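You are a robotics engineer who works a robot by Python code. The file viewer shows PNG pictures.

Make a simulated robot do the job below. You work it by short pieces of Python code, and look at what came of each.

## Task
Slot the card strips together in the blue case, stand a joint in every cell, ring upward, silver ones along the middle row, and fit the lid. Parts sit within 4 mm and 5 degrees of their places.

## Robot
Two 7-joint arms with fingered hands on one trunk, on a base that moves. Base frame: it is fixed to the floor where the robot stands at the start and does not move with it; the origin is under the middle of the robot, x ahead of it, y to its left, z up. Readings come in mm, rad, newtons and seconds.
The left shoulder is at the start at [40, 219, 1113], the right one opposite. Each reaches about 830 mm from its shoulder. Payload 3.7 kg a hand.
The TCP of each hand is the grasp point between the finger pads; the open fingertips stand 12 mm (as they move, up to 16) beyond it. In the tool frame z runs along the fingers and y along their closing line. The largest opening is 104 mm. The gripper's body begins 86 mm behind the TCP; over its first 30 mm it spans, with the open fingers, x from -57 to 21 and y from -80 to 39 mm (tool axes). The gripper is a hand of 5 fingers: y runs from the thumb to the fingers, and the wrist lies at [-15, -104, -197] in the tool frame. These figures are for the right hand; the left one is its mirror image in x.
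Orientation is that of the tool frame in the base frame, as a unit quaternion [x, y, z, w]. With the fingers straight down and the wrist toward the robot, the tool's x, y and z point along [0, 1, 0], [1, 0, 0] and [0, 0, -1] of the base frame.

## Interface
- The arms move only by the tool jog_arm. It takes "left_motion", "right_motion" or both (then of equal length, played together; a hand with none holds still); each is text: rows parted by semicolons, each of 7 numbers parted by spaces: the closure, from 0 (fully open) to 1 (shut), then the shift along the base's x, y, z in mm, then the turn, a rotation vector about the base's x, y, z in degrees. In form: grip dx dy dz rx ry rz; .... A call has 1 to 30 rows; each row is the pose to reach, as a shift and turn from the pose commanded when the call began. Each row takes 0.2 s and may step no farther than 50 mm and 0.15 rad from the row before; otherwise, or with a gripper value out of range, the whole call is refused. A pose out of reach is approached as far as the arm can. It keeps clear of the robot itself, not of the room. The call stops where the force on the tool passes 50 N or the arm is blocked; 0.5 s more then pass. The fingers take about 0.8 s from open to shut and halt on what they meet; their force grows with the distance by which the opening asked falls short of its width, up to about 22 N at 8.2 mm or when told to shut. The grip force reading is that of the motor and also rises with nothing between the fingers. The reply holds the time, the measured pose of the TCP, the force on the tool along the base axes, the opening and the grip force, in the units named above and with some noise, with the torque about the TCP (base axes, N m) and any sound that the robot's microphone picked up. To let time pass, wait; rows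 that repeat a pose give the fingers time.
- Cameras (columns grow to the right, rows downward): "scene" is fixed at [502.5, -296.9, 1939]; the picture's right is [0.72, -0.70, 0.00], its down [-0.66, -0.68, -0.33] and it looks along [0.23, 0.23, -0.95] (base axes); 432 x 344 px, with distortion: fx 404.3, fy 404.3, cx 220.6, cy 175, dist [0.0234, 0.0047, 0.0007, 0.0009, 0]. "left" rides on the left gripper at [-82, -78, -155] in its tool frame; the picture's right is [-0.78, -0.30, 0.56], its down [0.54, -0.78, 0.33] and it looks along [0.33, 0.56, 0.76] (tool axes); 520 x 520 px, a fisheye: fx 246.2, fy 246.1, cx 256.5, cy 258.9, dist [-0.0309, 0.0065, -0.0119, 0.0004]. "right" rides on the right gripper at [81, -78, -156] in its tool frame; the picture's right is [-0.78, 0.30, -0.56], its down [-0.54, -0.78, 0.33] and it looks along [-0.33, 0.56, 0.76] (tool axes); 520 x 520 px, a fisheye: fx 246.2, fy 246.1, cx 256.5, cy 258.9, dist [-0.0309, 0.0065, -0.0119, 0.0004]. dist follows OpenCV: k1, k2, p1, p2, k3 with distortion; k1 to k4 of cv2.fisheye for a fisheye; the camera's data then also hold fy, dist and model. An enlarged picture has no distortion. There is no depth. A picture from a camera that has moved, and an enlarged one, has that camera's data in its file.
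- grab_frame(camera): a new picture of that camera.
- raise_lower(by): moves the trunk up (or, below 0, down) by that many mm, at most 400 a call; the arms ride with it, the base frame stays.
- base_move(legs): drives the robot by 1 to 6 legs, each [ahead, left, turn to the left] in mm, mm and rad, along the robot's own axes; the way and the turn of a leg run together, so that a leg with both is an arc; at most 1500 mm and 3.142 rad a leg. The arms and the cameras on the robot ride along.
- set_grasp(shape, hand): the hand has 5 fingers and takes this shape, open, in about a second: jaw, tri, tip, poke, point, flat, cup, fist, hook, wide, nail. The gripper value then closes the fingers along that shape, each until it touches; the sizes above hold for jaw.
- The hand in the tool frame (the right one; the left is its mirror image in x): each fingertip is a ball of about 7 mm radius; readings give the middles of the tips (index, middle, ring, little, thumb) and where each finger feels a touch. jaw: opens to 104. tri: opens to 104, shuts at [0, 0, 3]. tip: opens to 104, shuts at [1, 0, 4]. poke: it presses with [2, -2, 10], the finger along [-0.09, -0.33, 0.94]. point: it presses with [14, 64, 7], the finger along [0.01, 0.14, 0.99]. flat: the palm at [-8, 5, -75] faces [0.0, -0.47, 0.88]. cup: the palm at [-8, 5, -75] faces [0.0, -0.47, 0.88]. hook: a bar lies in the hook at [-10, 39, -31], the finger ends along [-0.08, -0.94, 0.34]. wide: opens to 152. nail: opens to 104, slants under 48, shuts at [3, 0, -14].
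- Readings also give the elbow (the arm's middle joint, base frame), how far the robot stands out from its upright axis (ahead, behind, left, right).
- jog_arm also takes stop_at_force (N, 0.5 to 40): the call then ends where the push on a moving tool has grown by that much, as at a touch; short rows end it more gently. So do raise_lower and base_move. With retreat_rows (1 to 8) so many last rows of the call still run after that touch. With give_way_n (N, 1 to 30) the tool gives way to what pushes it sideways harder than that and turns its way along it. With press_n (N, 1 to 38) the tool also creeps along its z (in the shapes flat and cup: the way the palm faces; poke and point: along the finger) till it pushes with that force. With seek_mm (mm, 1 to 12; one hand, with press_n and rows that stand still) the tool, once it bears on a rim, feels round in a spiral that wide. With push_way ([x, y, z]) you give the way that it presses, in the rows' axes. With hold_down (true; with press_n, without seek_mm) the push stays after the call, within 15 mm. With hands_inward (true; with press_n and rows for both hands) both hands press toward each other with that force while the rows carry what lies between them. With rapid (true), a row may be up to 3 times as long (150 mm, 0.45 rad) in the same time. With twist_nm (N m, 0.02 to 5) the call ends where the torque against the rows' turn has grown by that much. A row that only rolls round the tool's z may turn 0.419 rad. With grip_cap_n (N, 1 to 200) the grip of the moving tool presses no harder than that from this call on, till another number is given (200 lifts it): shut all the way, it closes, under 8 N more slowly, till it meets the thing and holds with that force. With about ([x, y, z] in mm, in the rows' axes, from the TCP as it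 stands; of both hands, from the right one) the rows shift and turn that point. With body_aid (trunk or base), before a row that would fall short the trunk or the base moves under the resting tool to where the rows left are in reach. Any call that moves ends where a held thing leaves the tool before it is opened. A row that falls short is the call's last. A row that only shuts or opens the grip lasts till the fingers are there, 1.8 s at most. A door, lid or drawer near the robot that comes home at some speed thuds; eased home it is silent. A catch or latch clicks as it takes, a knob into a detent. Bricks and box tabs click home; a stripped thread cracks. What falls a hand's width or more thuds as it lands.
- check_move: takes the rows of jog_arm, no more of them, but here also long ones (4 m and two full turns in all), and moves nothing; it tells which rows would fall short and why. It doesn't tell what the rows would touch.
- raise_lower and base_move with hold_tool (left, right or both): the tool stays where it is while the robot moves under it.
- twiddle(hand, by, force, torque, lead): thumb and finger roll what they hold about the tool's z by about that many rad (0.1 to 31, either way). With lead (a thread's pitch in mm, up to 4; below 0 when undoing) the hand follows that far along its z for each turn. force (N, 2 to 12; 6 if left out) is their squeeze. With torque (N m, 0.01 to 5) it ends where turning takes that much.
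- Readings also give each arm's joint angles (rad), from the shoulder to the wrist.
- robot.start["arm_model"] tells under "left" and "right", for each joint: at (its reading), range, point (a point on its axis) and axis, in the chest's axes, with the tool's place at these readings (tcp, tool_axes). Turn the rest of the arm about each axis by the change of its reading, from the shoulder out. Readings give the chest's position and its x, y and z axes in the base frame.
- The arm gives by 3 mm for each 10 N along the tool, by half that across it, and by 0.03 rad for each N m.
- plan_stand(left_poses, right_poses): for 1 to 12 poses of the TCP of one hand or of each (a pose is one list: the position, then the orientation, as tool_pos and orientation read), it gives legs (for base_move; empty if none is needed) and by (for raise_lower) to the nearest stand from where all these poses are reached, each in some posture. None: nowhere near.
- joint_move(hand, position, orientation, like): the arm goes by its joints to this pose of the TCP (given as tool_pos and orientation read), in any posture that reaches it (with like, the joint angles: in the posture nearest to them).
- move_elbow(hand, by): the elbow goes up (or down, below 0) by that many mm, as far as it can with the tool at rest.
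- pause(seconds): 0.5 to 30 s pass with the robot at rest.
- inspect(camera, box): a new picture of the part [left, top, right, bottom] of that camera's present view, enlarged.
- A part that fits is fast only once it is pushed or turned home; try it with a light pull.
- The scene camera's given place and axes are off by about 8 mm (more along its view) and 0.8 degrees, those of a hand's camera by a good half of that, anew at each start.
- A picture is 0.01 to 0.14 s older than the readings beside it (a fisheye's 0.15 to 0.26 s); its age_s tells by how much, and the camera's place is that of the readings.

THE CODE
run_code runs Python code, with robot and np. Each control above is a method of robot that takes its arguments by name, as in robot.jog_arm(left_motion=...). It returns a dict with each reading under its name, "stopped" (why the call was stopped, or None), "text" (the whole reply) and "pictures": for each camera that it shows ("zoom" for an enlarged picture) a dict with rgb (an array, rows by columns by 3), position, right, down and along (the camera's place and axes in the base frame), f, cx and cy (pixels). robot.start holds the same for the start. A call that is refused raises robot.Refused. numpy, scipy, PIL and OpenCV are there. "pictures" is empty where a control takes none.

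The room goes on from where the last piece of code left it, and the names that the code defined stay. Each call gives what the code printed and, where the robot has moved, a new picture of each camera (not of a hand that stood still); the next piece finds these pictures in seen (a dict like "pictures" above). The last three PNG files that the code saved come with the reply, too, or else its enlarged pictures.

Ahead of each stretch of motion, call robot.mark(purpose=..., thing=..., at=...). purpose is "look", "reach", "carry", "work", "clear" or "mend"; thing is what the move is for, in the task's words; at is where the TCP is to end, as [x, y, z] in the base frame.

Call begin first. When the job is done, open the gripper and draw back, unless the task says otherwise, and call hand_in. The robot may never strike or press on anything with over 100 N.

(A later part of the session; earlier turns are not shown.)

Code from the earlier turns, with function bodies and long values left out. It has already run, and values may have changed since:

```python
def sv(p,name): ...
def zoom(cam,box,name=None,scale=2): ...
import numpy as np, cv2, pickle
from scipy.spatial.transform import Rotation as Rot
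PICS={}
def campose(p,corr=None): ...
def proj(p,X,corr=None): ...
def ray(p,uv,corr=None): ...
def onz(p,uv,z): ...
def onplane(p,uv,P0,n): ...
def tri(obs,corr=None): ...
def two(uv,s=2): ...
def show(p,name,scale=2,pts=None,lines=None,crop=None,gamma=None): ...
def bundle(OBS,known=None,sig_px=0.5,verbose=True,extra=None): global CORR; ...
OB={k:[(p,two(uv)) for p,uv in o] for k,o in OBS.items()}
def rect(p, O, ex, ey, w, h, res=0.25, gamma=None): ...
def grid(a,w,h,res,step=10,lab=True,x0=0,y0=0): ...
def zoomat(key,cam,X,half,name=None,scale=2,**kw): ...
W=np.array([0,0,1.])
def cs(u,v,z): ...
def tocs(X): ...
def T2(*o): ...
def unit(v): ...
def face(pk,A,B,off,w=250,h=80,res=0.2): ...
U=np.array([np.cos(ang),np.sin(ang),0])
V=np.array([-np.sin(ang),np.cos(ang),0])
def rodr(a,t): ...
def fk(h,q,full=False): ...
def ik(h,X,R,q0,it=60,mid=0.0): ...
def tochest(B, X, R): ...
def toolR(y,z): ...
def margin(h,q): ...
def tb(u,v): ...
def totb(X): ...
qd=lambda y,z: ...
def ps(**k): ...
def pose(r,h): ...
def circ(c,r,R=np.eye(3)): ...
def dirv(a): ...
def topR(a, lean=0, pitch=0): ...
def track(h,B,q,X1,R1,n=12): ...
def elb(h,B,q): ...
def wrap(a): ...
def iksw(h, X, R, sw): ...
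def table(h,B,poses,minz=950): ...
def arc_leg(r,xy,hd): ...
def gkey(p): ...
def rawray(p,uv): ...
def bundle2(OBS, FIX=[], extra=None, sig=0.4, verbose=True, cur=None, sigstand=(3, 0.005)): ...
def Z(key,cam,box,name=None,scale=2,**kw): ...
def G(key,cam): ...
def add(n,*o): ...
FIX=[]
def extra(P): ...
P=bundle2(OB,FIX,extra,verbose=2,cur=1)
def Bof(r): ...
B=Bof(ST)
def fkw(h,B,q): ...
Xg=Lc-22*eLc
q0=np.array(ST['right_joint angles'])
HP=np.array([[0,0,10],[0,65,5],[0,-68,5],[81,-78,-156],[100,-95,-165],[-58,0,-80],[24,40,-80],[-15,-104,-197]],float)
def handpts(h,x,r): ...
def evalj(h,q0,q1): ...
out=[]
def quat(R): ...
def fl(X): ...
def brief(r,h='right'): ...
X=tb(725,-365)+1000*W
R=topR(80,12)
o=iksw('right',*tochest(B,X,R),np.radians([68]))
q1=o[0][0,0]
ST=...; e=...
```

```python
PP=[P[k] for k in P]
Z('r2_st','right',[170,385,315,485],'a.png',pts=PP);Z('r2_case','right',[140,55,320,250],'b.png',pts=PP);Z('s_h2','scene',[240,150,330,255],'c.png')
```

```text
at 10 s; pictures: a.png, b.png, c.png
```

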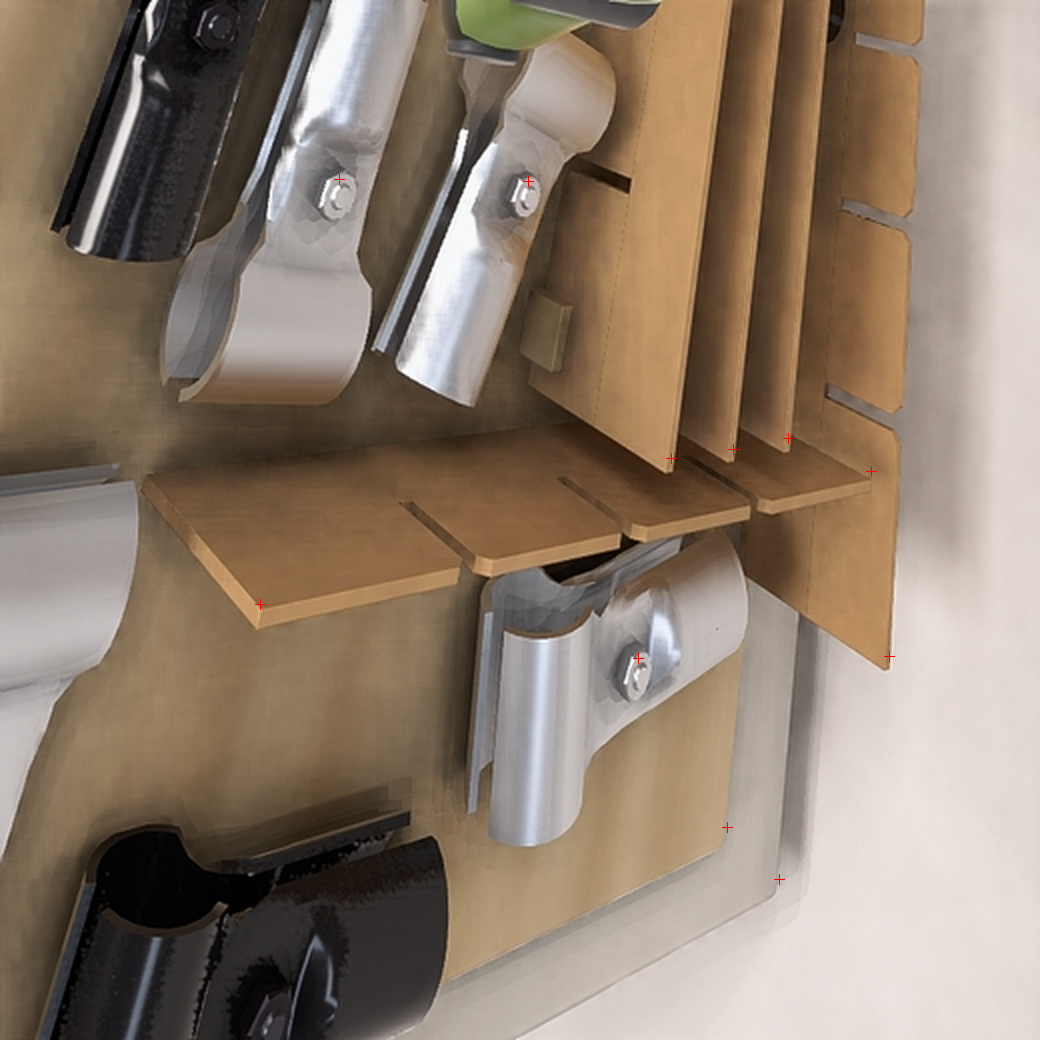

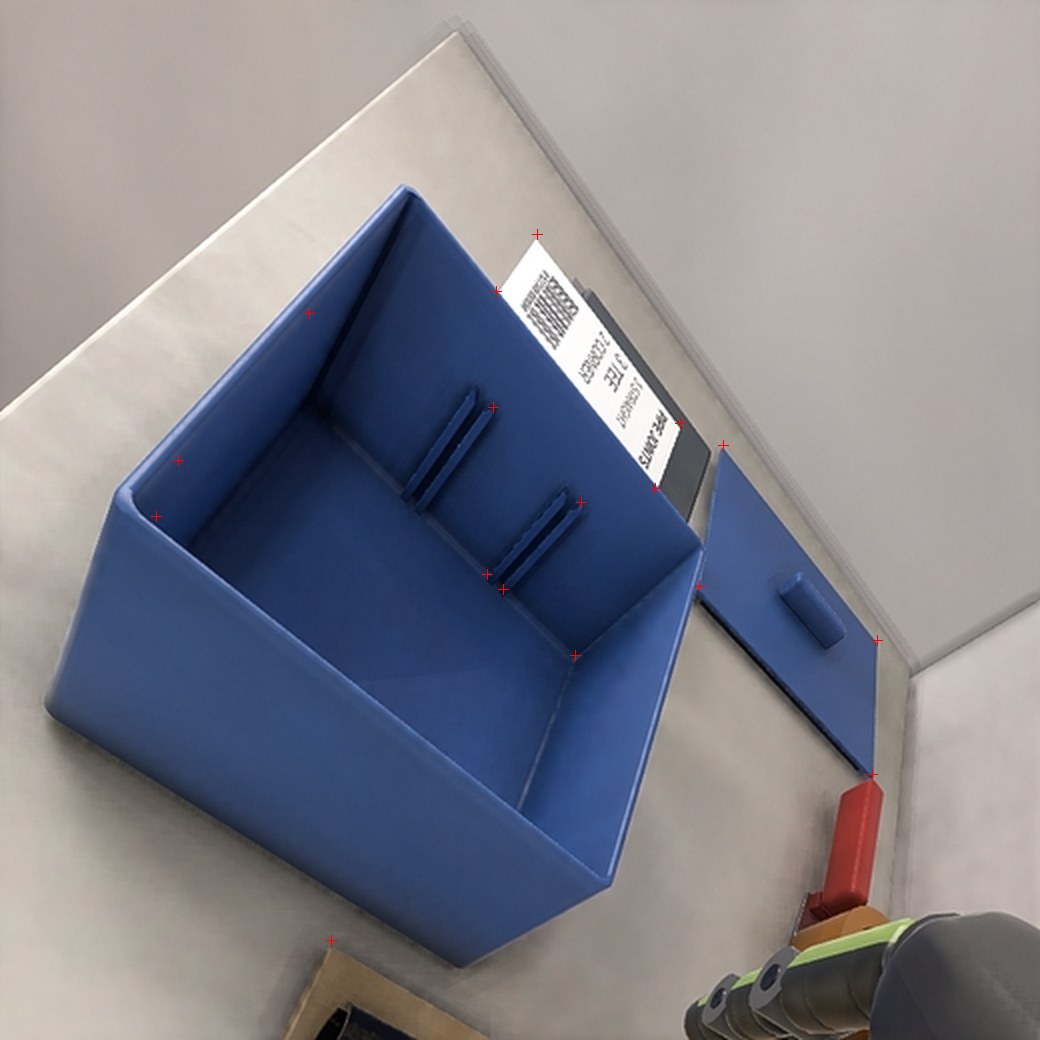

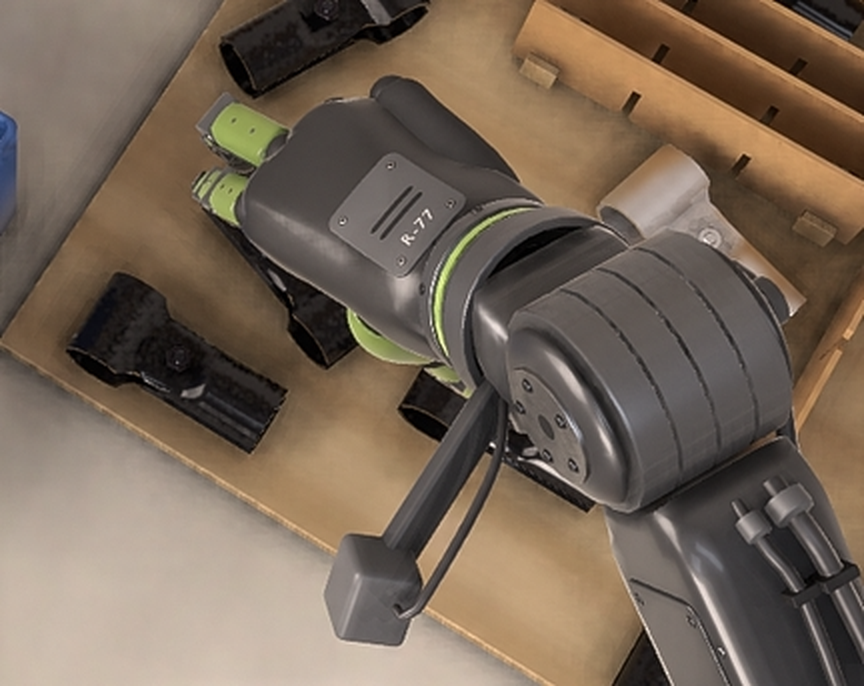

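```python
for n,uv in dict(S1_r=(669,472),S2_r=(731,462),S3_r=(786,451),Lc_f=(870,484),Lc_n=(259,620),Lb_r=(886,669),nut1=(526,198),nut2=(636,678),nut3=(338,197),board_fr=(724,846),tab_fr=(775,897)).items(): add(n,('r2_st',uv))
for n,uv in dict(pl_nl=(537,238),pl_fl=(680,426),lid_nl=(722,448),lid_fl=(878,643),lid_c=(871,777),board_nl=(329,948),floor_fl=(574,659)).items(): add(n,('r2_case',uv))
P=bundle2(OB,FIX,extra,verbose=2,cur=1)
```

```text
scene [ 3.7  4.2 -2.1] [0.25, -0.21, -0.36]
left [-4.5 -1.5 -3.5] [-0.12, 0.31, 0.31]
right [-0.5 -1.8  5.8] [0.13, -0.23, -0.11]
stands [0] [[ 0.3 -1.6]] [0.08]
groups 0.29 0.0013
Lb_l [1094.8 -110.8  870.5] sd [1.4 1.1 1.6] [0.6, 0.3, 0.4]
Lb_r [1145.9 -330.3  870.8] sd [1.6 1.3 1.6] [0.7, 0.4, 0.7, 0.7, 0.3]
S1_l [ 979.4 -136.1  871. ] sd [1.2 1.  1.6] [0.2, 0.4, 0.4]
S1_r [1019.2 -302.7  870.8] sd [1.3 1.2 1.5] [0.7, 0.1, 0.5, 0.1, 0.2]
S2_l [1006.1 -129.9  870.9] sd [1.2 1.  1.5] [0.2, 0.3, 0.1]
S2_r [1045.4 -296.5  870.9] sd [1.3 1.2 1.5] [0.4, 0.3, 0.6, 0.2, 0.2]
S3_l [1032.5 -123.9  871. ] sd [1.2 1.  1.6] [0.3, 0.6, 0.8]
S3_r [1071.1 -290.   870.9] sd [1.4 1.2 1.5] [0.6, 0.2, 0.6, 0.3, 0.3]
Lc_f [1120.1 -290.3  870.5] sd [1.5 1.2 1.5] [0.4, 0.5, 0.3, 0.3, 0.3]
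Lc_n [ 900.9 -344.   870.9] sd [1.2 1.1 1.5] [0.4, 0.5, 0.4, 0.1, 0.8]
lab_tl [547.4  91.  879.1] sd [1.  1.3 1.9] [0.1, 0.2, 0.1]
lab_tr [574.  -15.9 879. ] sd [1.  1.1 1.9] [0.1, 0.4, 0.5]
lab_br [573.6 -15.1 850.6] sd [1.  1.1 1.9] [0.1, 0.1, 0.1]
board_nl [712.9 -72.9 809.9] sd [0.9 1.  1.6] [0.8, 0.5, 0.5, 0.8, 0.2]
board_fr [1168.4 -392.5  810.5] sd [1.8 1.5 1.6] [0.4, 0.1, 0.9, 0.8]
tab_fr [1216.9 -406.7  801.9] sd [2.  1.5 1.8] [0.2, 0.2, 0.4, 0.7]
nut1 [ 962.7 -259.6  840.4] sd [1.2 1.1 1.6] [0.3, 0.6, 0.4, 0.3, 0.7]
nut2 [1065.6 -350.6  839.8] sd [1.5 1.3 1.6] [0.4, 0.4, 0.5, 0.2, 0.5]
nut3 [ 899.1 -276.6  839.9] sd [1.2 1.  1.6] [0.4, 0.3, 0.2, 0.3, 0.8]
lid_c [954.5 434.8 812.4] sd [1.5 2.  1.9] [0.1, 0.8, 0.5, 0.7]
pl_fl [653.1 328.2 879.2] sd [1.1 1.5 1.6] [0.2, 0.2, 0.2, 0.3]
pl_fr [670.6 254.5 878.4] sd [1.  1.4 1.8] [0.1, 0.2, 0.2]
pl_nr [560.  228.1 878.3] sd [1.1 1.4 1.8] [0.0, 0.1, 0.2]
pl_nl [542.8 301.7 878.6] sd [1.1 1.5 1.6] [0.1, 0.3, 0.2, 0.2, 0.4]
lid_fl [897.7 605.9 813.5] sd [1.6 2.6 2. ] [0.2, 0.1, 0.2]
lid_nl [675.1 530.9 812.7] sd [1.3 2.2 1.9] [0.1, 0.2, 0.2]
lid_nr [733.2 359.9 812.8] sd [1.1 1.7 1.9] [0.6, 0.5, 0.1]
rLnf_t [601.8 159.7 879.9] sd [1.  1.4 1.9] [0.6, 0.1, 0.6]
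rLff_b [654.2 172.4 810.3] sd [1.  1.4 2. ] [0.1, 0.1, 0.1]
rLfn_b [643.7 170.6 809.1] sd [1.  1.4 2. ] [0.2, 0.1, 0.1]
floor_fl [704.6 189.3 809.3] sd [0.9 1.2 1.7] [0.1, 0.3, 0.4, 0.1]
rLff_t [654.  172.  881.2] sd [1.2 1.6 2.1] [0.4, 0.4]
fix hl_l [0.7 1.5 1.3]
fix hr_r [-0.4 -0.  -0.3]
fix hr_r [-0.4 -0.2 -0.2]
at 10 s; pictures: none, as the robot has not moved
```

```python
lib7=r'''
GRIP={'left':0.0,'right':0.0}
def mkpath(X0,R0,g0,wps,step=38,rstep=0.125,blend=25,ease=True,nmin=1):
    # wps: (X,R,g[,blend]); returns list of (X,R,g) rows, corners rounded
    Xs=[np.array(X0,float)]; Rs=[R0]; gs=[g0]; bl=[0]
    for w in wps:
        Xs.append(Xs[-1] if w[0] is None else np.array(w[0],float)); Rs.append(Rs[-1] if w[1] is None else w[1]); gs.append(gs[-1] if w[2] is None else w[2]); bl.append(w[3] if len(w)>3 else blend)
    n=len(Xs)-1
    rv=[Rot.from_matrix(Rs[i+1]@Rs[i].T).as_rotvec() for i in range(n)]
    ln=[np.linalg.norm(Xs[i+1]-Xs[i]) for i in range(n)]
    d=[max(ln[i]/step,np.linalg.norm(rv[i])/rstep,abs(gs[i+1]-gs[i])/0.3,1e-3) for i in range(n)]
    T=np.r_[0,np.cumsum(d)]
    hb=[0]+[min(bl[i]/step,d[i-1]/2,d[i]/2) for i in range(1,n)]+[0]
    def ramp(x,b): return max(x,0) if (b<=0 or abs(x)>=b) else (x+b)**2/(4*b)
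    def at(t):
        X=Xs[0].copy(); R=Rs[0]; g=gs[0]
        for i in range(n):
            s=(ramp(t-T[i],hb[i])-ramp(t-T[i+1],hb[i+1]))/d[i]
            X+=s*(Xs[i+1]-Xs[i]); R=Rot.from_rotvec(s*rv[i]).as_matrix()@R; g+=s*(gs[i+1]-gs[i])
        return X,R,min(1,max(0,g))
    L=T[-1]
    if ease:
        N=max(nmin,int(np.ceil(L+1.2))) if L>0.3 else max(1,nmin)
        w=np.ones(N)
        if N>=3: w[0]=0.55; w[-1]=0.3
        elif N==2: w[-1]=0.5
    else: N=max(nmin,int(np.ceil(L))); w=np.ones(N)
    return [at(t) for t in np.cumsum(w)/w.sum()*L]
def rowtext(X0,R0,rows):
    return '; '.join('%.4f %.2f %.2f %.2f %.3f %.3f %.3f'%(g,*(X-X0),*np.degrees(Rot.from_matrix(R@R0.T).as_rotvec())) for X,R,g in rows)
LOG=[]
def go(h,wps,check=True,hold=0,quiet=False,dry=False,start=None,path={},**kw):
    global ST
    X0,R0=pose(ST,h) if start is None else start
    rows=mkpath(X0,R0,GRIP[h],wps,**path); rows+=[rows[-1]]*hold
    assert len(rows)<=30,len(rows)
    txt=rowtext(X0,R0,rows)
    if check or dry:
        c=robot.check_move(**{h+'_motion':txt})['text'].split('\n')[0]
        if dry or 'short' in c:
            print('CHECK',len(rows),c)
            if not dry: raise RuntimeError('short')
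            return c
    ST=robot.jog_arm(**{h+'_motion':txt},**kw); GRIP[h]=rows[-1][2]; LOG.append(ST['text'])
    if not quiet:
        brief(ST,h); X,R=pose(ST,h); print('   err',X-rows[-1][0],np.degrees(Rot.from_matrix(R@rows[-1][1].T).as_rotvec()).round(2).tolist(),'rows',len(rows))
    return ST
def grip(h,g,n=1,quiet=False,**kw):
    global ST
    ST=robot.jog_arm(**{h+'_motion':'; '.join(['%.4f 0 0 0 0 0 0'%g]*n)},**kw); GRIP[h]=g; LOG.append(ST['text'])
    if not quiet: brief(ST,h)
    return ST
def gof(o): return 1-o/104.
'''
exec(lib7)
Lc=(P['Lc_f']+P['Lc_n'])/2; eLc=unit((P['Lc_f']-P['Lc_n'])*[1,1,0]); aLc=np.degrees(np.arctan2(eLc@V,eLc@U)); print(totb(Lc),aLc,Lc)
Rg=topR(90+aLc,8); Xg=Lc-24*eLc; Xg[2]=870.8-8
table('right',B,{'g':(Xg,Rg)})
robot.mark(purpose='reach',thing='long card strip',at=fl(Xg))
go('right',[(Xg+[0,0,38]-6*eLc,Rg,gof(22))],dry=True)
go('right',[(Xg+[0,0,38]-6*eLc,Rg,gof(22))]);
```

```text
[ 905.  -550.1] -0.10785107746371692 [1010.5 -317.1  870.7]
       g  | ..01234454.......0 | ..01234454.......0 | .........0531....2 | .........067877654 q4 0.96
CHECK 9 every row is in reach
t 12.1 stopped None | tcp uvz [ 876.5 -548.4  900.3] case [ 232.9 -450.2] yaw 89.7 z-axis [0.139, -0.001, -0.99] | F [0.2, -0.3, 0.0] M [-0.01, 0.01, -0.02] open 24.8 gf 5.9
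   q [-0.71, 1.42, 0.88, 1.04, 2.02, -1.47, -1.54] elbow [ 568. -657. 1080.] chest z 1112.1 tips [[9.0, 16.6, 3.2], [-8.9, 16.6, 3.4], [-25.4, -6.7, -55.6], [-36.9, -8.2, -62.5], [1.2, -18.3, 1.4]]
   > right joints allow a turn about the tool's z of: [4.363, -1.222]
   err [ 1.   2.  -0.5] [-0.03, 0.03, -0.18] rows 9
at 12 s; pictures: scene, right
```

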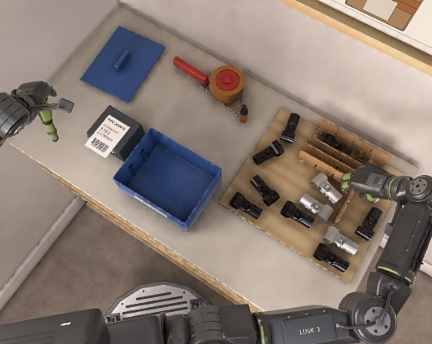

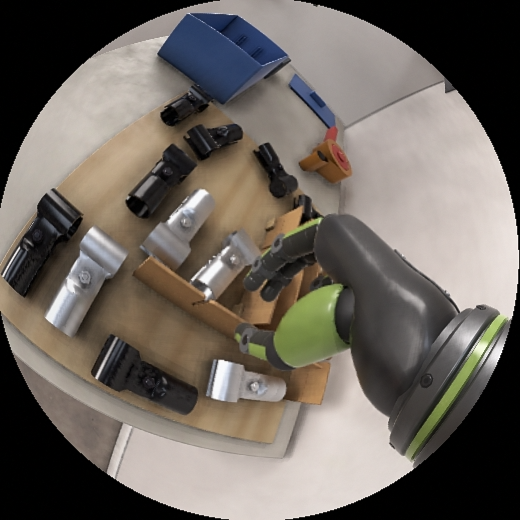

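```python
PP=[P[k] for k in P]
def tipc(r,h):
    X,R=pose(r,h); t=np.array(r[h+'_fingertips'])@R.T+X; return t
tp=tipc(ST,'right')
Z('r3_st','right',[125,195,345,415],'a.png',pts=PP,lines=sum([circ(t,7) for t in tp[[0,1,4]]],[])); ST3=ST
Z('r3_b','right',[200,320,350,470],'b.png',pts=PP)
Z('s_h3','scene',[320,150,400,215],'c.png',lines=sum([circ(t,7) for t in tp[[0,1,4]]],[]))
```

```text
at 12 s; pictures: a.png, b.png, c.png
```

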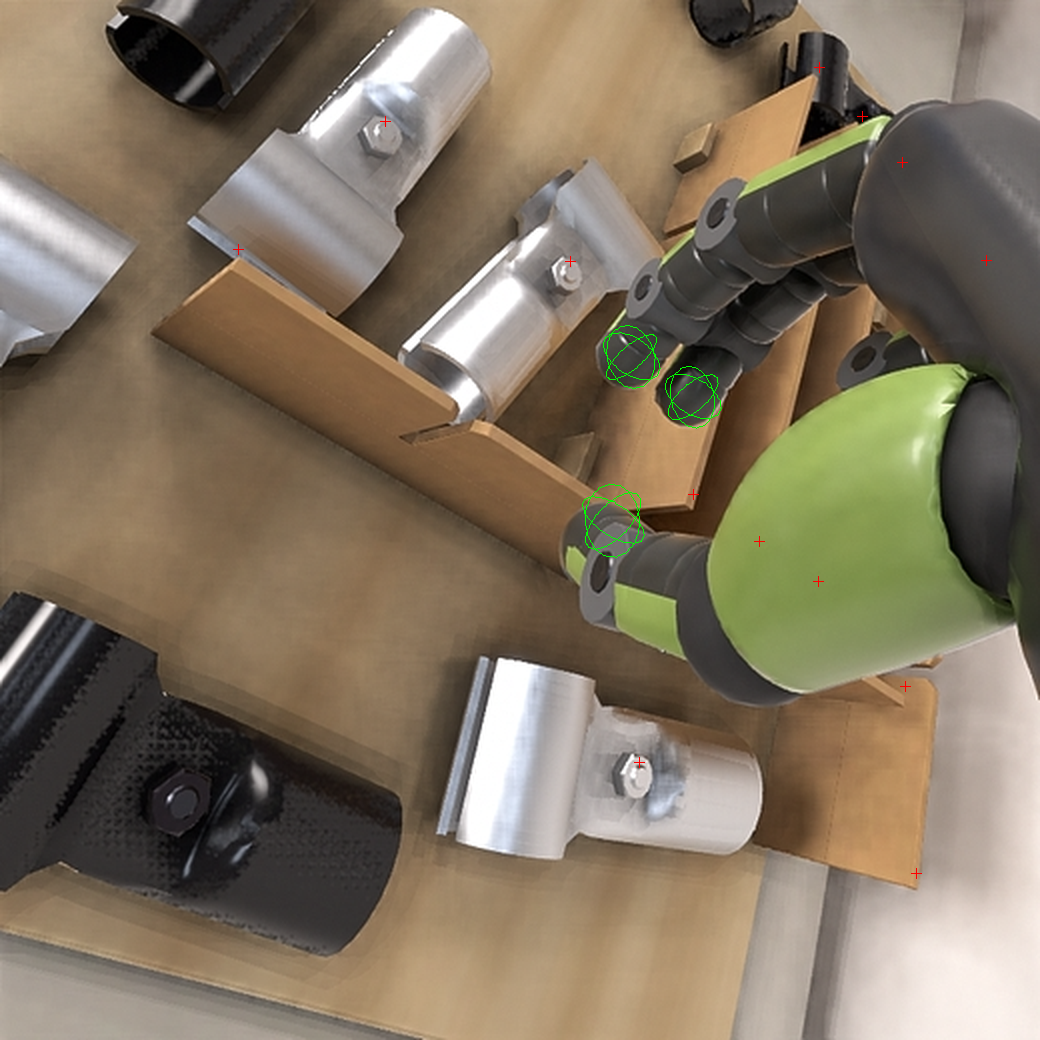

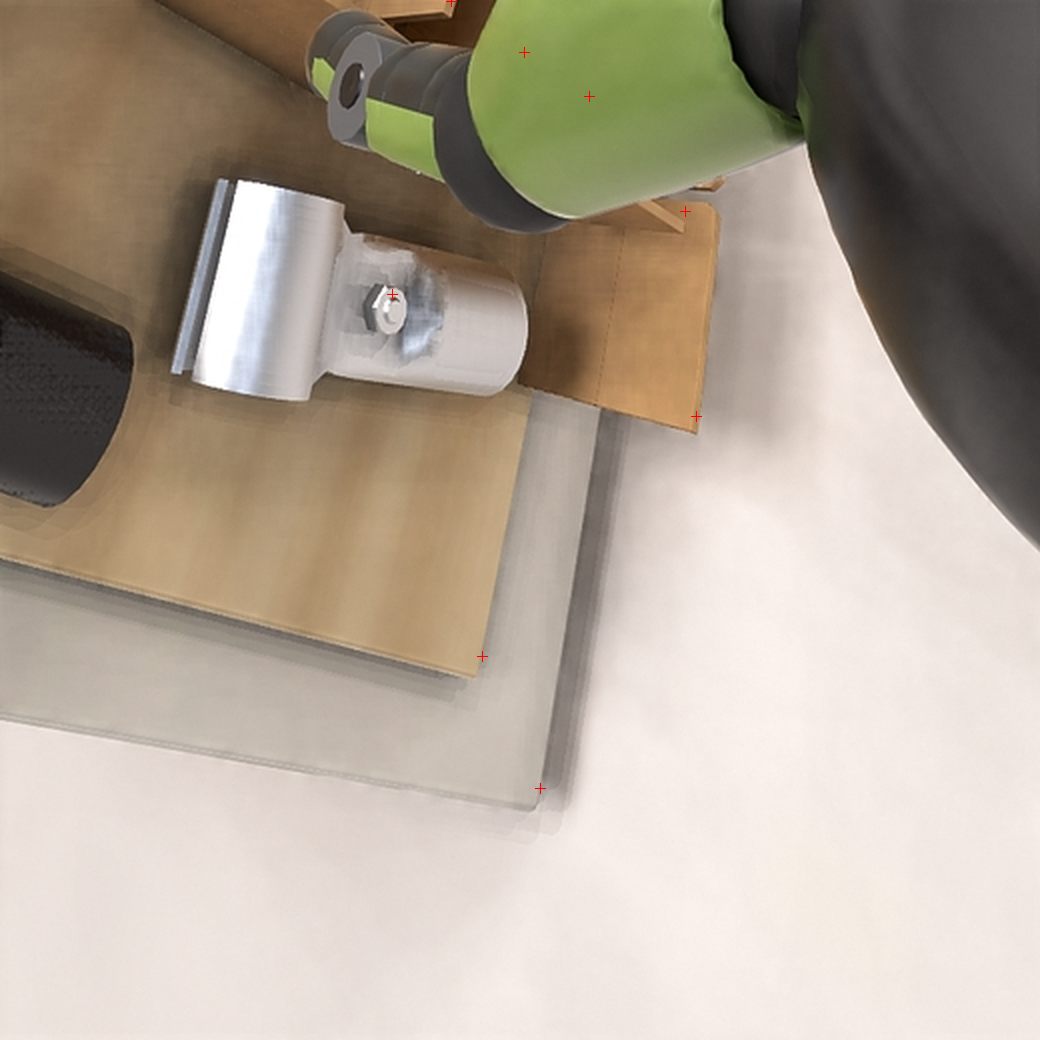

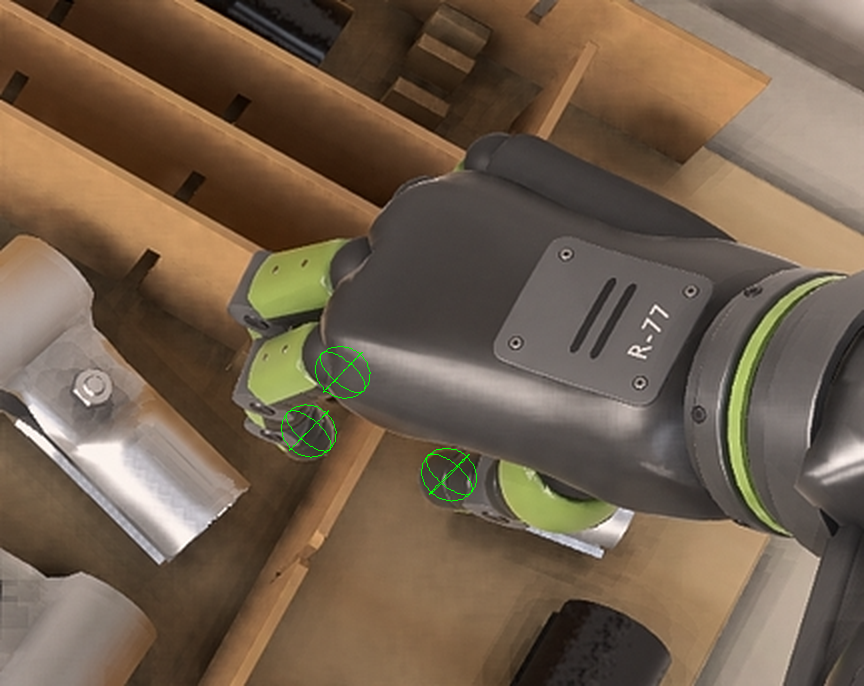

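```python
for n,uv in dict(S1_r=(692,509),Lc_f=(903,701),Lc_n=(237,261),Lb_r=(916,888),nut1=(567,276),nut2=(635,777),nut3=(383,137),S1_l=(815,77)).items(): add(n,('r3_st',uv))
for n,uv in dict(board_fr=(475,676),tab_fr=(537,808)).items(): add(n,('r3_b',uv))
FIX+= [('r3_st',two((629,356)),tp[0],1.0),('r3_st',two((690,395)),tp[1],1.0),('s_h3',two((303,436)),tp[0],1.2),('s_h3',two((447,484)),tp[4],1.5)]
P=bundle2(OB,FIX,extra,verbose=2,cur=1)
for k,p in PICS.items():
    if 'dpose' in p and k in('B1','C1','r1_st','l1_lab','r2_st','r3_st'): print(k,p['dpose'][:3],np.degrees(p['dpose'][3:]).round(2).tolist())
```

```text
scene [ 1.9  4.6 -4.9] [0.3, -0.09, -0.39]
left [-4.5 -1.6 -2.2] [-0.07, 0.26, 0.25]
right [-0.4 -1.8  6.7] [0.16, -0.16, -0.15]
stands [0] [[-0.8 -1. ]] [0.04]
groups 0.42 0.0015
Lb_l [1098.  -110.5  868.5] sd [0.9 0.7 1.1] [0.5, 0.3, 0.3]
Lb_r [1149.6 -331.1  868.9] sd [0.9 0.8 1.1] [0.7, 0.2, 0.7, 0.8, 0.3, 0.4]
S1_l [ 981.6 -136.   869. ] sd [0.7 0.7 1.1] [0.3, 0.1, 0.7, 0.7]
S1_r [1022.1 -303.3  868.8] sd [0.7 0.7 1.1] [0.6, 0.2, 0.6, 0.2, 0.3, 0.4]
S2_l [1008.8 -129.6  868.9] sd [0.8 0.7 1.1] [0.2, 0.3, 0.1]
S2_r [1048.4 -297.1  868.9] sd [0.8 0.7 1.1] [0.4, 0.3, 0.6, 0.2, 0.3]
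S3_l [1035.3 -123.7  868.9] sd [0.8 0.7 1.1] [0.3, 0.6, 0.8]
S3_r [1074.2 -290.6  868.9] sd [0.8 0.7 1.1] [0.6, 0.2, 0.7, 0.3, 0.3]
Lc_f [1123.8 -291.   868.4] sd [0.8 0.7 1.1] [0.4, 0.5, 0.4, 0.3, 0.4, 0.1]
Lc_n [ 902.9 -344.5  869. ] sd [0.7 0.7 1. ] [0.7, 0.7, 0.3, 0.2, 0.6, 0.5]
lab_tl [547.8  92.1 877. ] sd [0.9 1.1 1.6] [0.0, 0.2, 0.2]
lab_tr [574.5 -15.3 876.9] sd [0.9 0.9 1.5] [0.1, 0.4, 0.5]
lab_br [574.1 -14.4 848.4] sd [0.9 0.9 1.6] [0.1, 0.2, 0.1]
board_nl [713.9 -72.4 807.5] sd [0.7 0.7 1.2] [0.8, 0.4, 0.5, 1.1, 0.5]
board_fr [1172.3 -394.   808. ] sd [1.1 0.9 1.2] [0.5, 0.4, 1.1, 0.6, 0.9]
tab_fr [1221.4 -408.2  799.4] sd [1.3 0.9 1.3] [0.3, 0.2, 0.4, 0.7, 0.2]
nut1 [ 965.6 -260.2  837.7] sd [0.7 0.7 1.1] [0.4, 0.6, 0.6, 0.2, 0.5, 0.3]
nut2 [1068.8 -351.6  837.6] sd [0.8 0.8 1.1] [0.3, 0.3, 0.5, 0.2, 0.6, 0.2]
nut3 [ 901.6 -277.2  837.2] sd [0.7 0.7 1.1] [0.5, 0.4, 0.1, 0.3, 0.6, 0.2]
lid_c [956.9 437.7 810. ] sd [1.2 1.5 1.5] [0.1, 1.0, 0.7, 0.8]
pl_fl [653.9 330.2 877.1] sd [0.9 1.1 1.3] [0.3, 0.2, 0.2, 0.3]
pl_fr [671.5 256.2 876.1] sd [0.9 1.1 1.5] [0.1, 0.2, 0.2]
pl_nr [560.5 229.7 875.9] sd [0.9 1.  1.5] [0.1, 0.1, 0.1]
pl_nl [543.2 303.6 876.4] sd [1.  1.1 1.3] [0.2, 0.3, 0.3, 0.2, 0.5]
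lid_fl [899.8 609.4 811.1] sd [1.3 2.  1.6] [0.2, 0.1, 0.2]
lid_nl [676.2 533.8 810.3] sd [1.1 1.7 1.5] [0.2, 0.2, 0.2]
lid_nr [734.5 362.2 810.3] sd [1.  1.3 1.5] [0.6, 0.6, 0.2]
rLnf_t [602.3 161.1 877.8] sd [0.9 1.2 1.6] [0.6, 0.1, 0.6]
rLff_b [655.1 173.8 807.7] sd [0.9 1.1 1.6] [0.1, 0.0, 0.1]
rLfn_b [644.6 172.  806.6] sd [0.9 1.1 1.7] [0.2, 0.1, 0.1]
floor_fl [705.7 190.8 807. ] sd [0.8 1.  1.3] [0.1, 0.2, 0.5, 0.2]
rLff_t [654.8 173.4 879. ] sd [1.1 1.4 1.8] [0.3, 0.3]
fix hl_l [0.4 1.5 1.1]
fix hr_r [-0.6  0.1 -0.5]
fix hr_r [-0.5 -0.  -0.4]
fix r3_st [ 0.4 -0.1  0.1]
fix r3_st [ 0.7 -0.3  0.2]
fix s_h3 [0.4 0.5 0.2]
fix s_h3 [0.6 2.  0.2]
B1 [-0.8 -1.1  0.2] [-0.01, -0.02, 0.01]
C1 [-0.8 -0.7 -0. ] [0.01, -0.01, 0.05]
r1_st [-0.   0.3  0.1] [0.02, 0.03, 0.03]
l1_lab [ 0.2 -0.2 -0.1] [-0.06, -0.04, -0.05]
r2_st [-0.1 -0.3 -0.4] [-0.07, 0.01, -0.05]
r3_st [-0.   0.3  0.2] [0.09, -0.01, 0.08]
at 12 s; pictures: none, as the robot has not moved
```

```python
Lc=(P['Lc_f']+P['Lc_n'])/2; eLc=unit((P['Lc_f']-P['Lc_n'])*[1,1,0]); aLc=np.degrees(np.arctan2(eLc@V,eLc@U)); print(totb(Lc),aLc,Lc,np.linalg.norm(P['Lc_f']-P['Lc_n']))
Rg=topR(90+aLc,8); Xg=Lc-25*eLc+0.5*V; Xg[2]=859.5
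go('right',[(Xg,Rg,gof(22))],path=dict(step=22));
G('_g','right')
grip('right',1.0)
tp=tipc(ST,'right')
Z('r4_st','right',[105,195,345,435],'a.png',pts=[P[k] for k in P]);
```

```text
[ 907.6 -551.4] -0.2657803668960092 [1013.3 -317.8  868.7] 227.26196610616006
t 13.3 stopped None | tcp uvz [ 882.7 -552.6  858.9] case [ 239.1 -454.4] yaw 89.7 z-axis [0.136, -0.003, -0.991] | F [-0.1, 0.1, 0.9] M [0.0, -0.01, 0.03] open 21.1 gf 0.0
   q [-0.71, 1.46, 0.66, 0.96, 2.18, -1.35, -1.67] elbow [ 575. -652. 1088.] chest z 1112.1 tips [[9.1, 18.2, 3.9], [-8.7, 17.7, 3.9], [-25.4, -6.7, -55.6], [-36.9, -8.2, -62.5], [0.0, -19.1, 3.3]]
   > right joints allow a turn about the tool's z of: [4.363, -0.524]
   err [ 0.5 -1.7 -0.6] [-0.16, 0.13, -0.03] rows 4
t 14.8 stopped None | tcp uvz [ 882.8 -552.6  859.2] case [ 239.1 -454.4] yaw 89.7 z-axis [0.138, -0.003, -0.99] | F [0.1, 0.4, 0.3] M [-0.01, -0.03, -0.03] open 0.0 gf 21.5
   q [-0.71, 1.46, 0.66, 0.96, 2.18, -1.35, -1.66] elbow [ 575. -652. 1088.] chest z 1112.1 tips [[9.3, 4.6, 3.7], [-10.3, 5.8, 2.9], [-24.6, -6.7, -59.4], [-36.0, -7.5, -66.1], [-1.2, -5.7, 1.8]]
   > left_mean force: [0.23, -0.03, -0.1]
   > right_mean force: [0.01, 0.09, 0.24]
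   > right_touch: [[8.0, 1.2, 3.8], [-10.7, 2.3, 2.4], -, -, [-0.2, -1.5, 3.3]]
   > right joints allow a turn about the tool's z of: [4.363, -0.524]
at 15 s; pictures: scene, right, a.png
```

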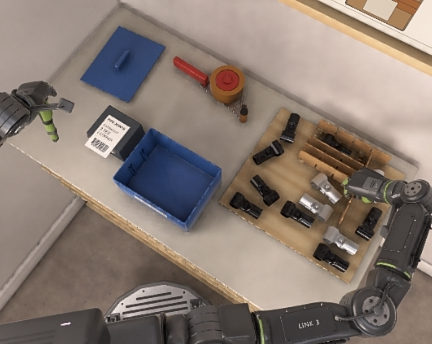

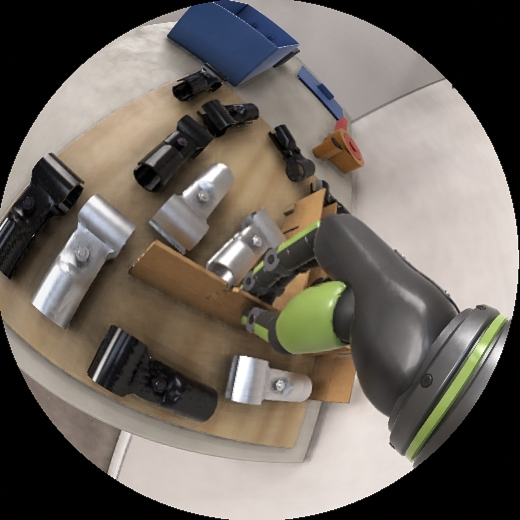

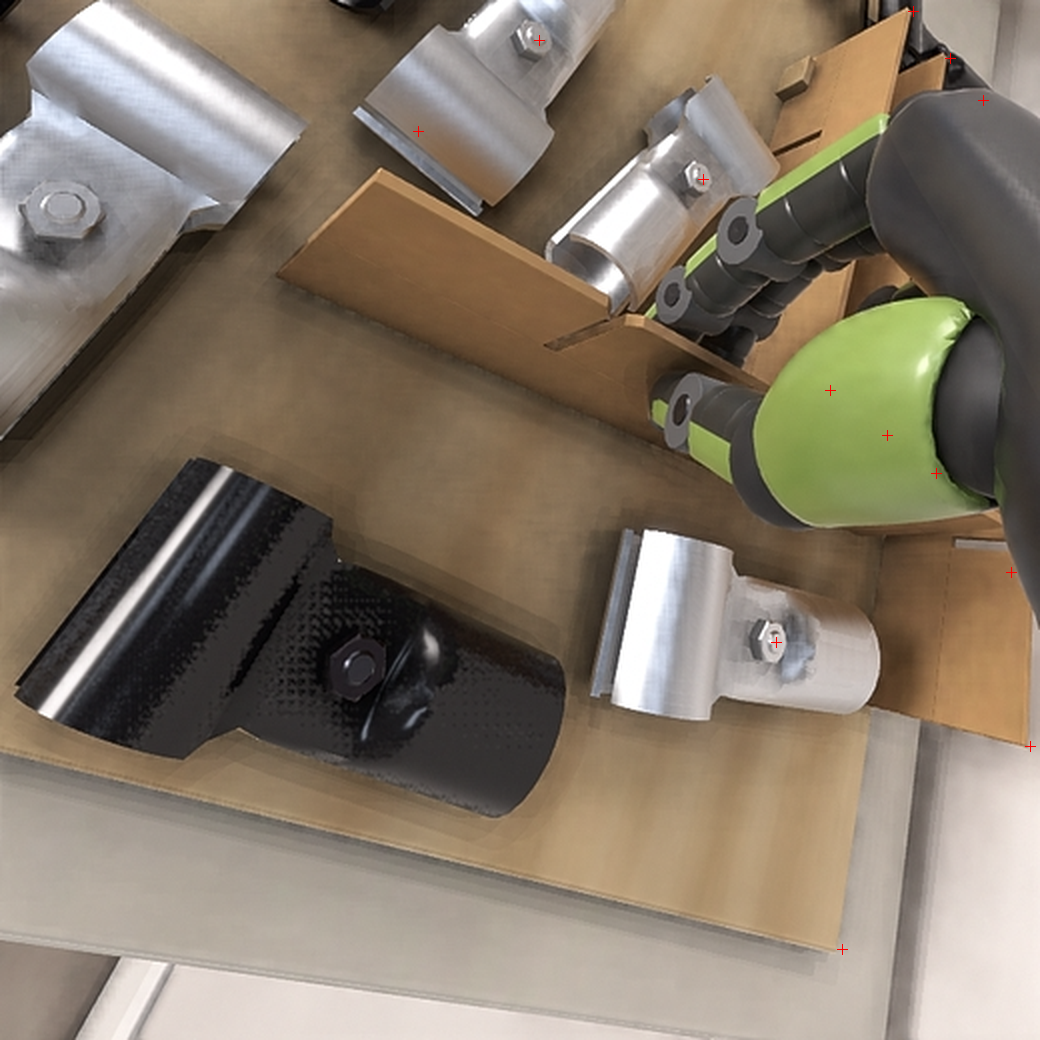

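```python
ST4=ST
Z('s_h4','scene',[300,125,400,235],'a.png',pts=[P[k] for k in P])
for uv in [(380,171),(609,297),(629,317)]: print(totb(onz('r4_st',two(uv),868.8)))
print(totb(onz('r4_st',two((279,275)),808.5)))
```

```text
[ 792.6 -562.2]
[ 845.5 -555.9]
[ 852.  -557.1]
[ 793.5 -569.4]
at 15 s; pictures: a.png
```

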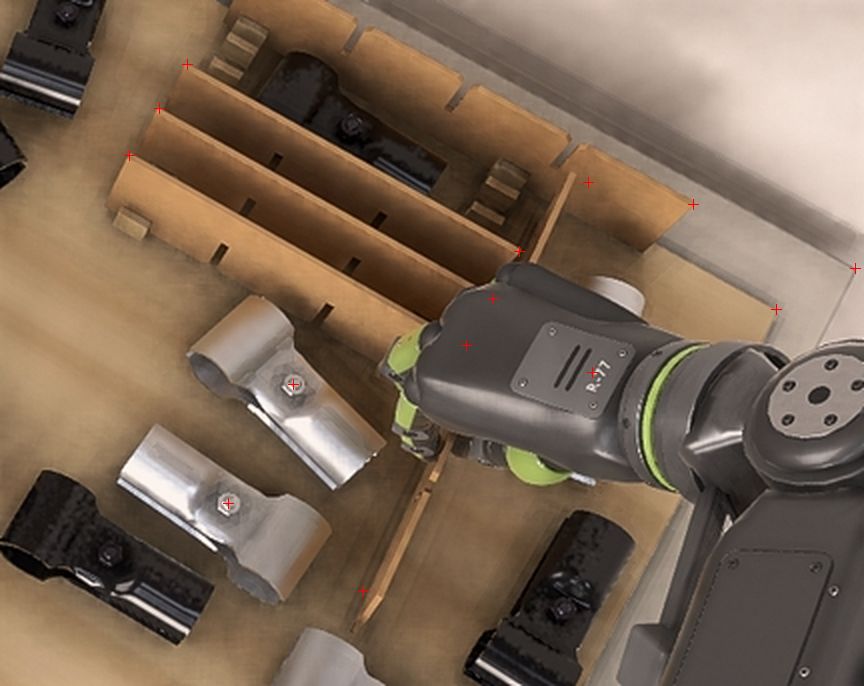

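```python
X0,R0=pose(ST,'right')
Xh=cs(27.5,25,985); Rh=topR(-4,8)
robot.mark(purpose='carry',thing='long card strip',at=fl(cs(27.5,25,858)))
wps=[(X0+[0,0,30]-2*V-2*U,R0,1),(X0+[0,0,95]-8*V-10*U,R0,1),(tb(760,-330)+1000*W,topR(45,8),1,60),(Xh,Rh,1)]
go('right',wps,dry=True)
go('right',wps);
```

```text
CHECK 18 every row is in reach
t 21.4 stopped None | tcp uvz [671.  -72.4 986.6] case [27.4 25.8] yaw -3.5 z-axis [-0.008, -0.134, -0.991] | F [-0.2, -0.4, -0.8] M [-0.02, 0.0, -0.02] open 0.0 gf 22.0
   q [1.77, 0.52, -1.58, 1.79, 1.2, -2.0, 1.88] elbow [ 671. -333. 1166.] chest z 1110.5 tips [[9.3, 4.6, 3.7], [-7.6, 5.9, 3.8], [-25.5, -5.2, -65.8], [-36.8, -5.0, -70.6], [0.8, -5.8, 3.1]]
   > right_touch: [[9.1, 1.1, 3.7], [-7.2, 2.7, 2.3], -, -, [1.0, -2.3, 2.7]]
   > right joints allow a turn about the tool's z of: [1.571, -3.491]
   err [-0.3  0.8  1.6] [0.26, 0.01, 0.46] rows 18
at 21 s; pictures: scene, right
```

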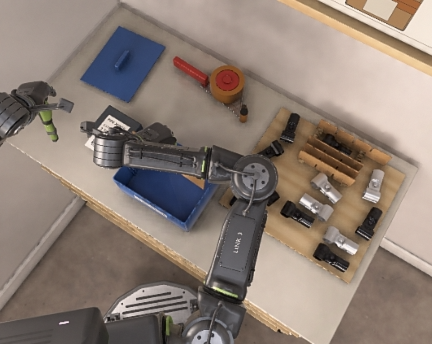

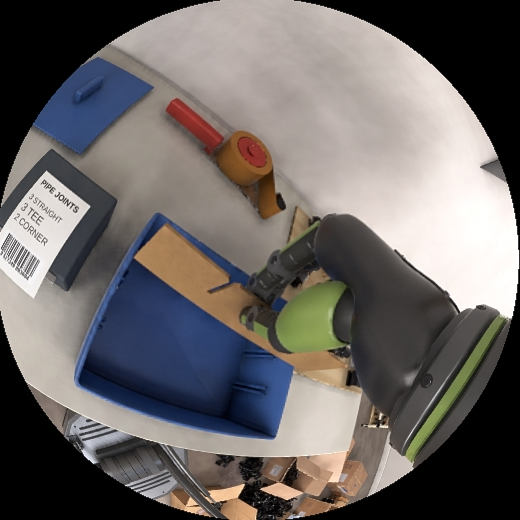

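```python
ST5=ST
Z('r5_a','right',[110,195,265,335],'a.png',gamma=0.8);Z('r5_b','right',[215,325,375,445],'b.png',gamma=0.7);Z('s5','scene',[110,110,230,232],'c.png',gamma=0.8)
Z('r5_c','right',[60,200,300,450]);Z('r5_lab','right',[0,140,125,300])
```

```text
at 21 s; pictures: a.png, b.png, c.png
```

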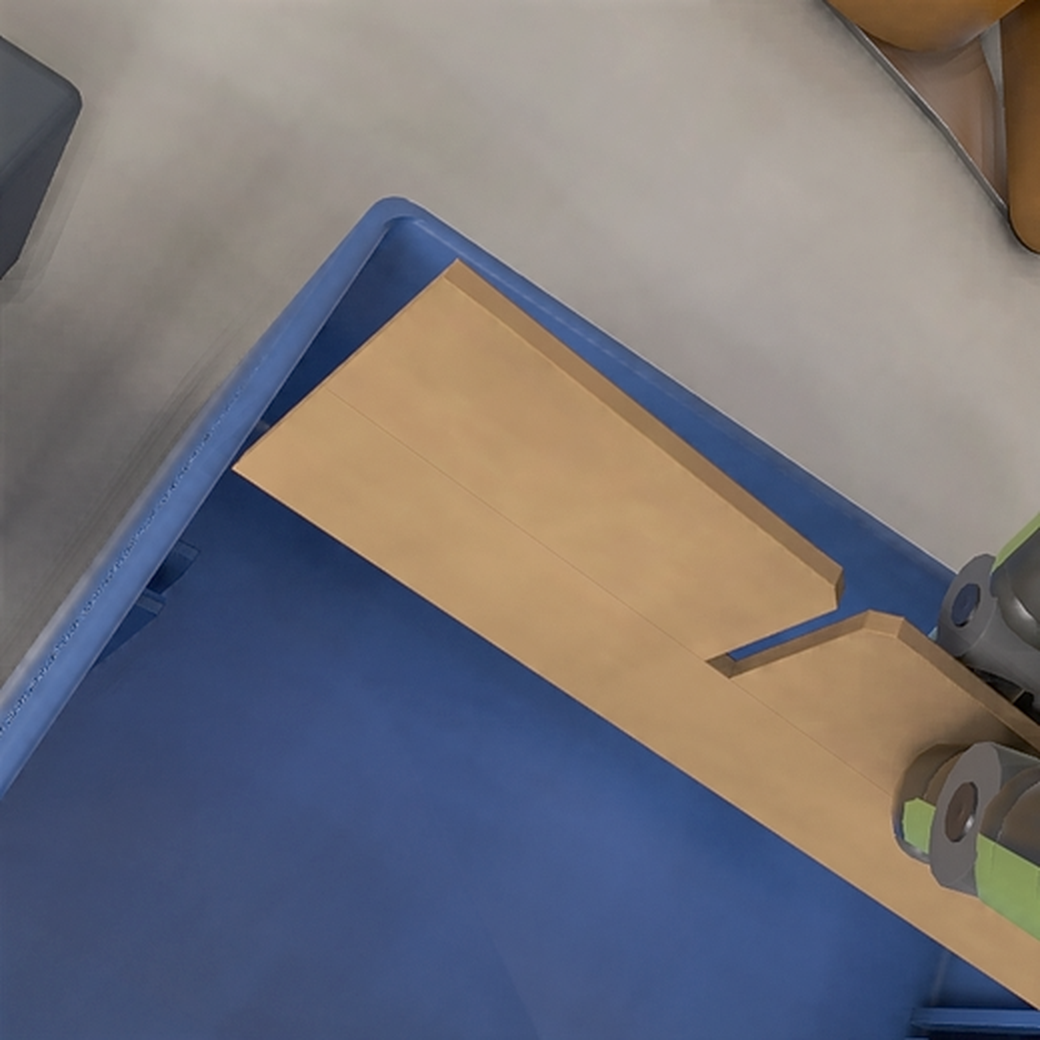

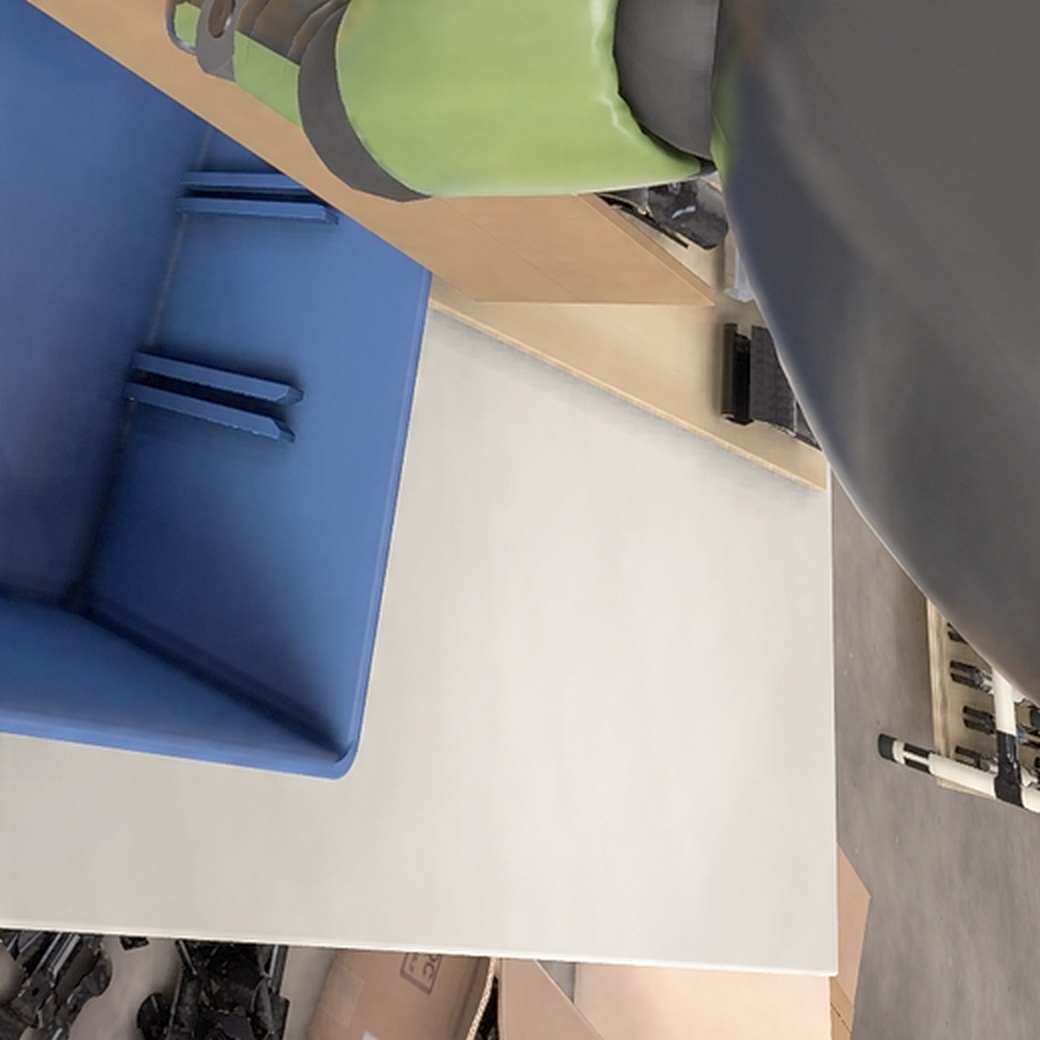

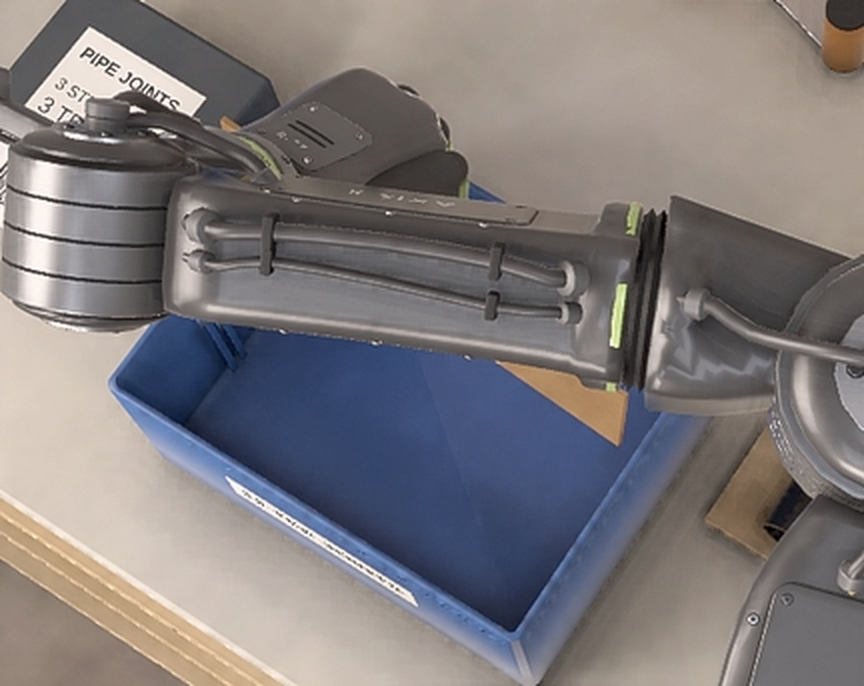

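```python
PP=[P[k] for k in P]
Z('r5_lab','right',[20,150,120,260],'a.png',pts=PP);Z('r5_d','right',[215,335,285,405],'b.png',gamma=0.7);Z('r5_e','right',[65,250,165,410],'c.png',gamma=0.6,pts=PP)
```

```text
at 21 s; pictures: a.png, b.png, c.png
```

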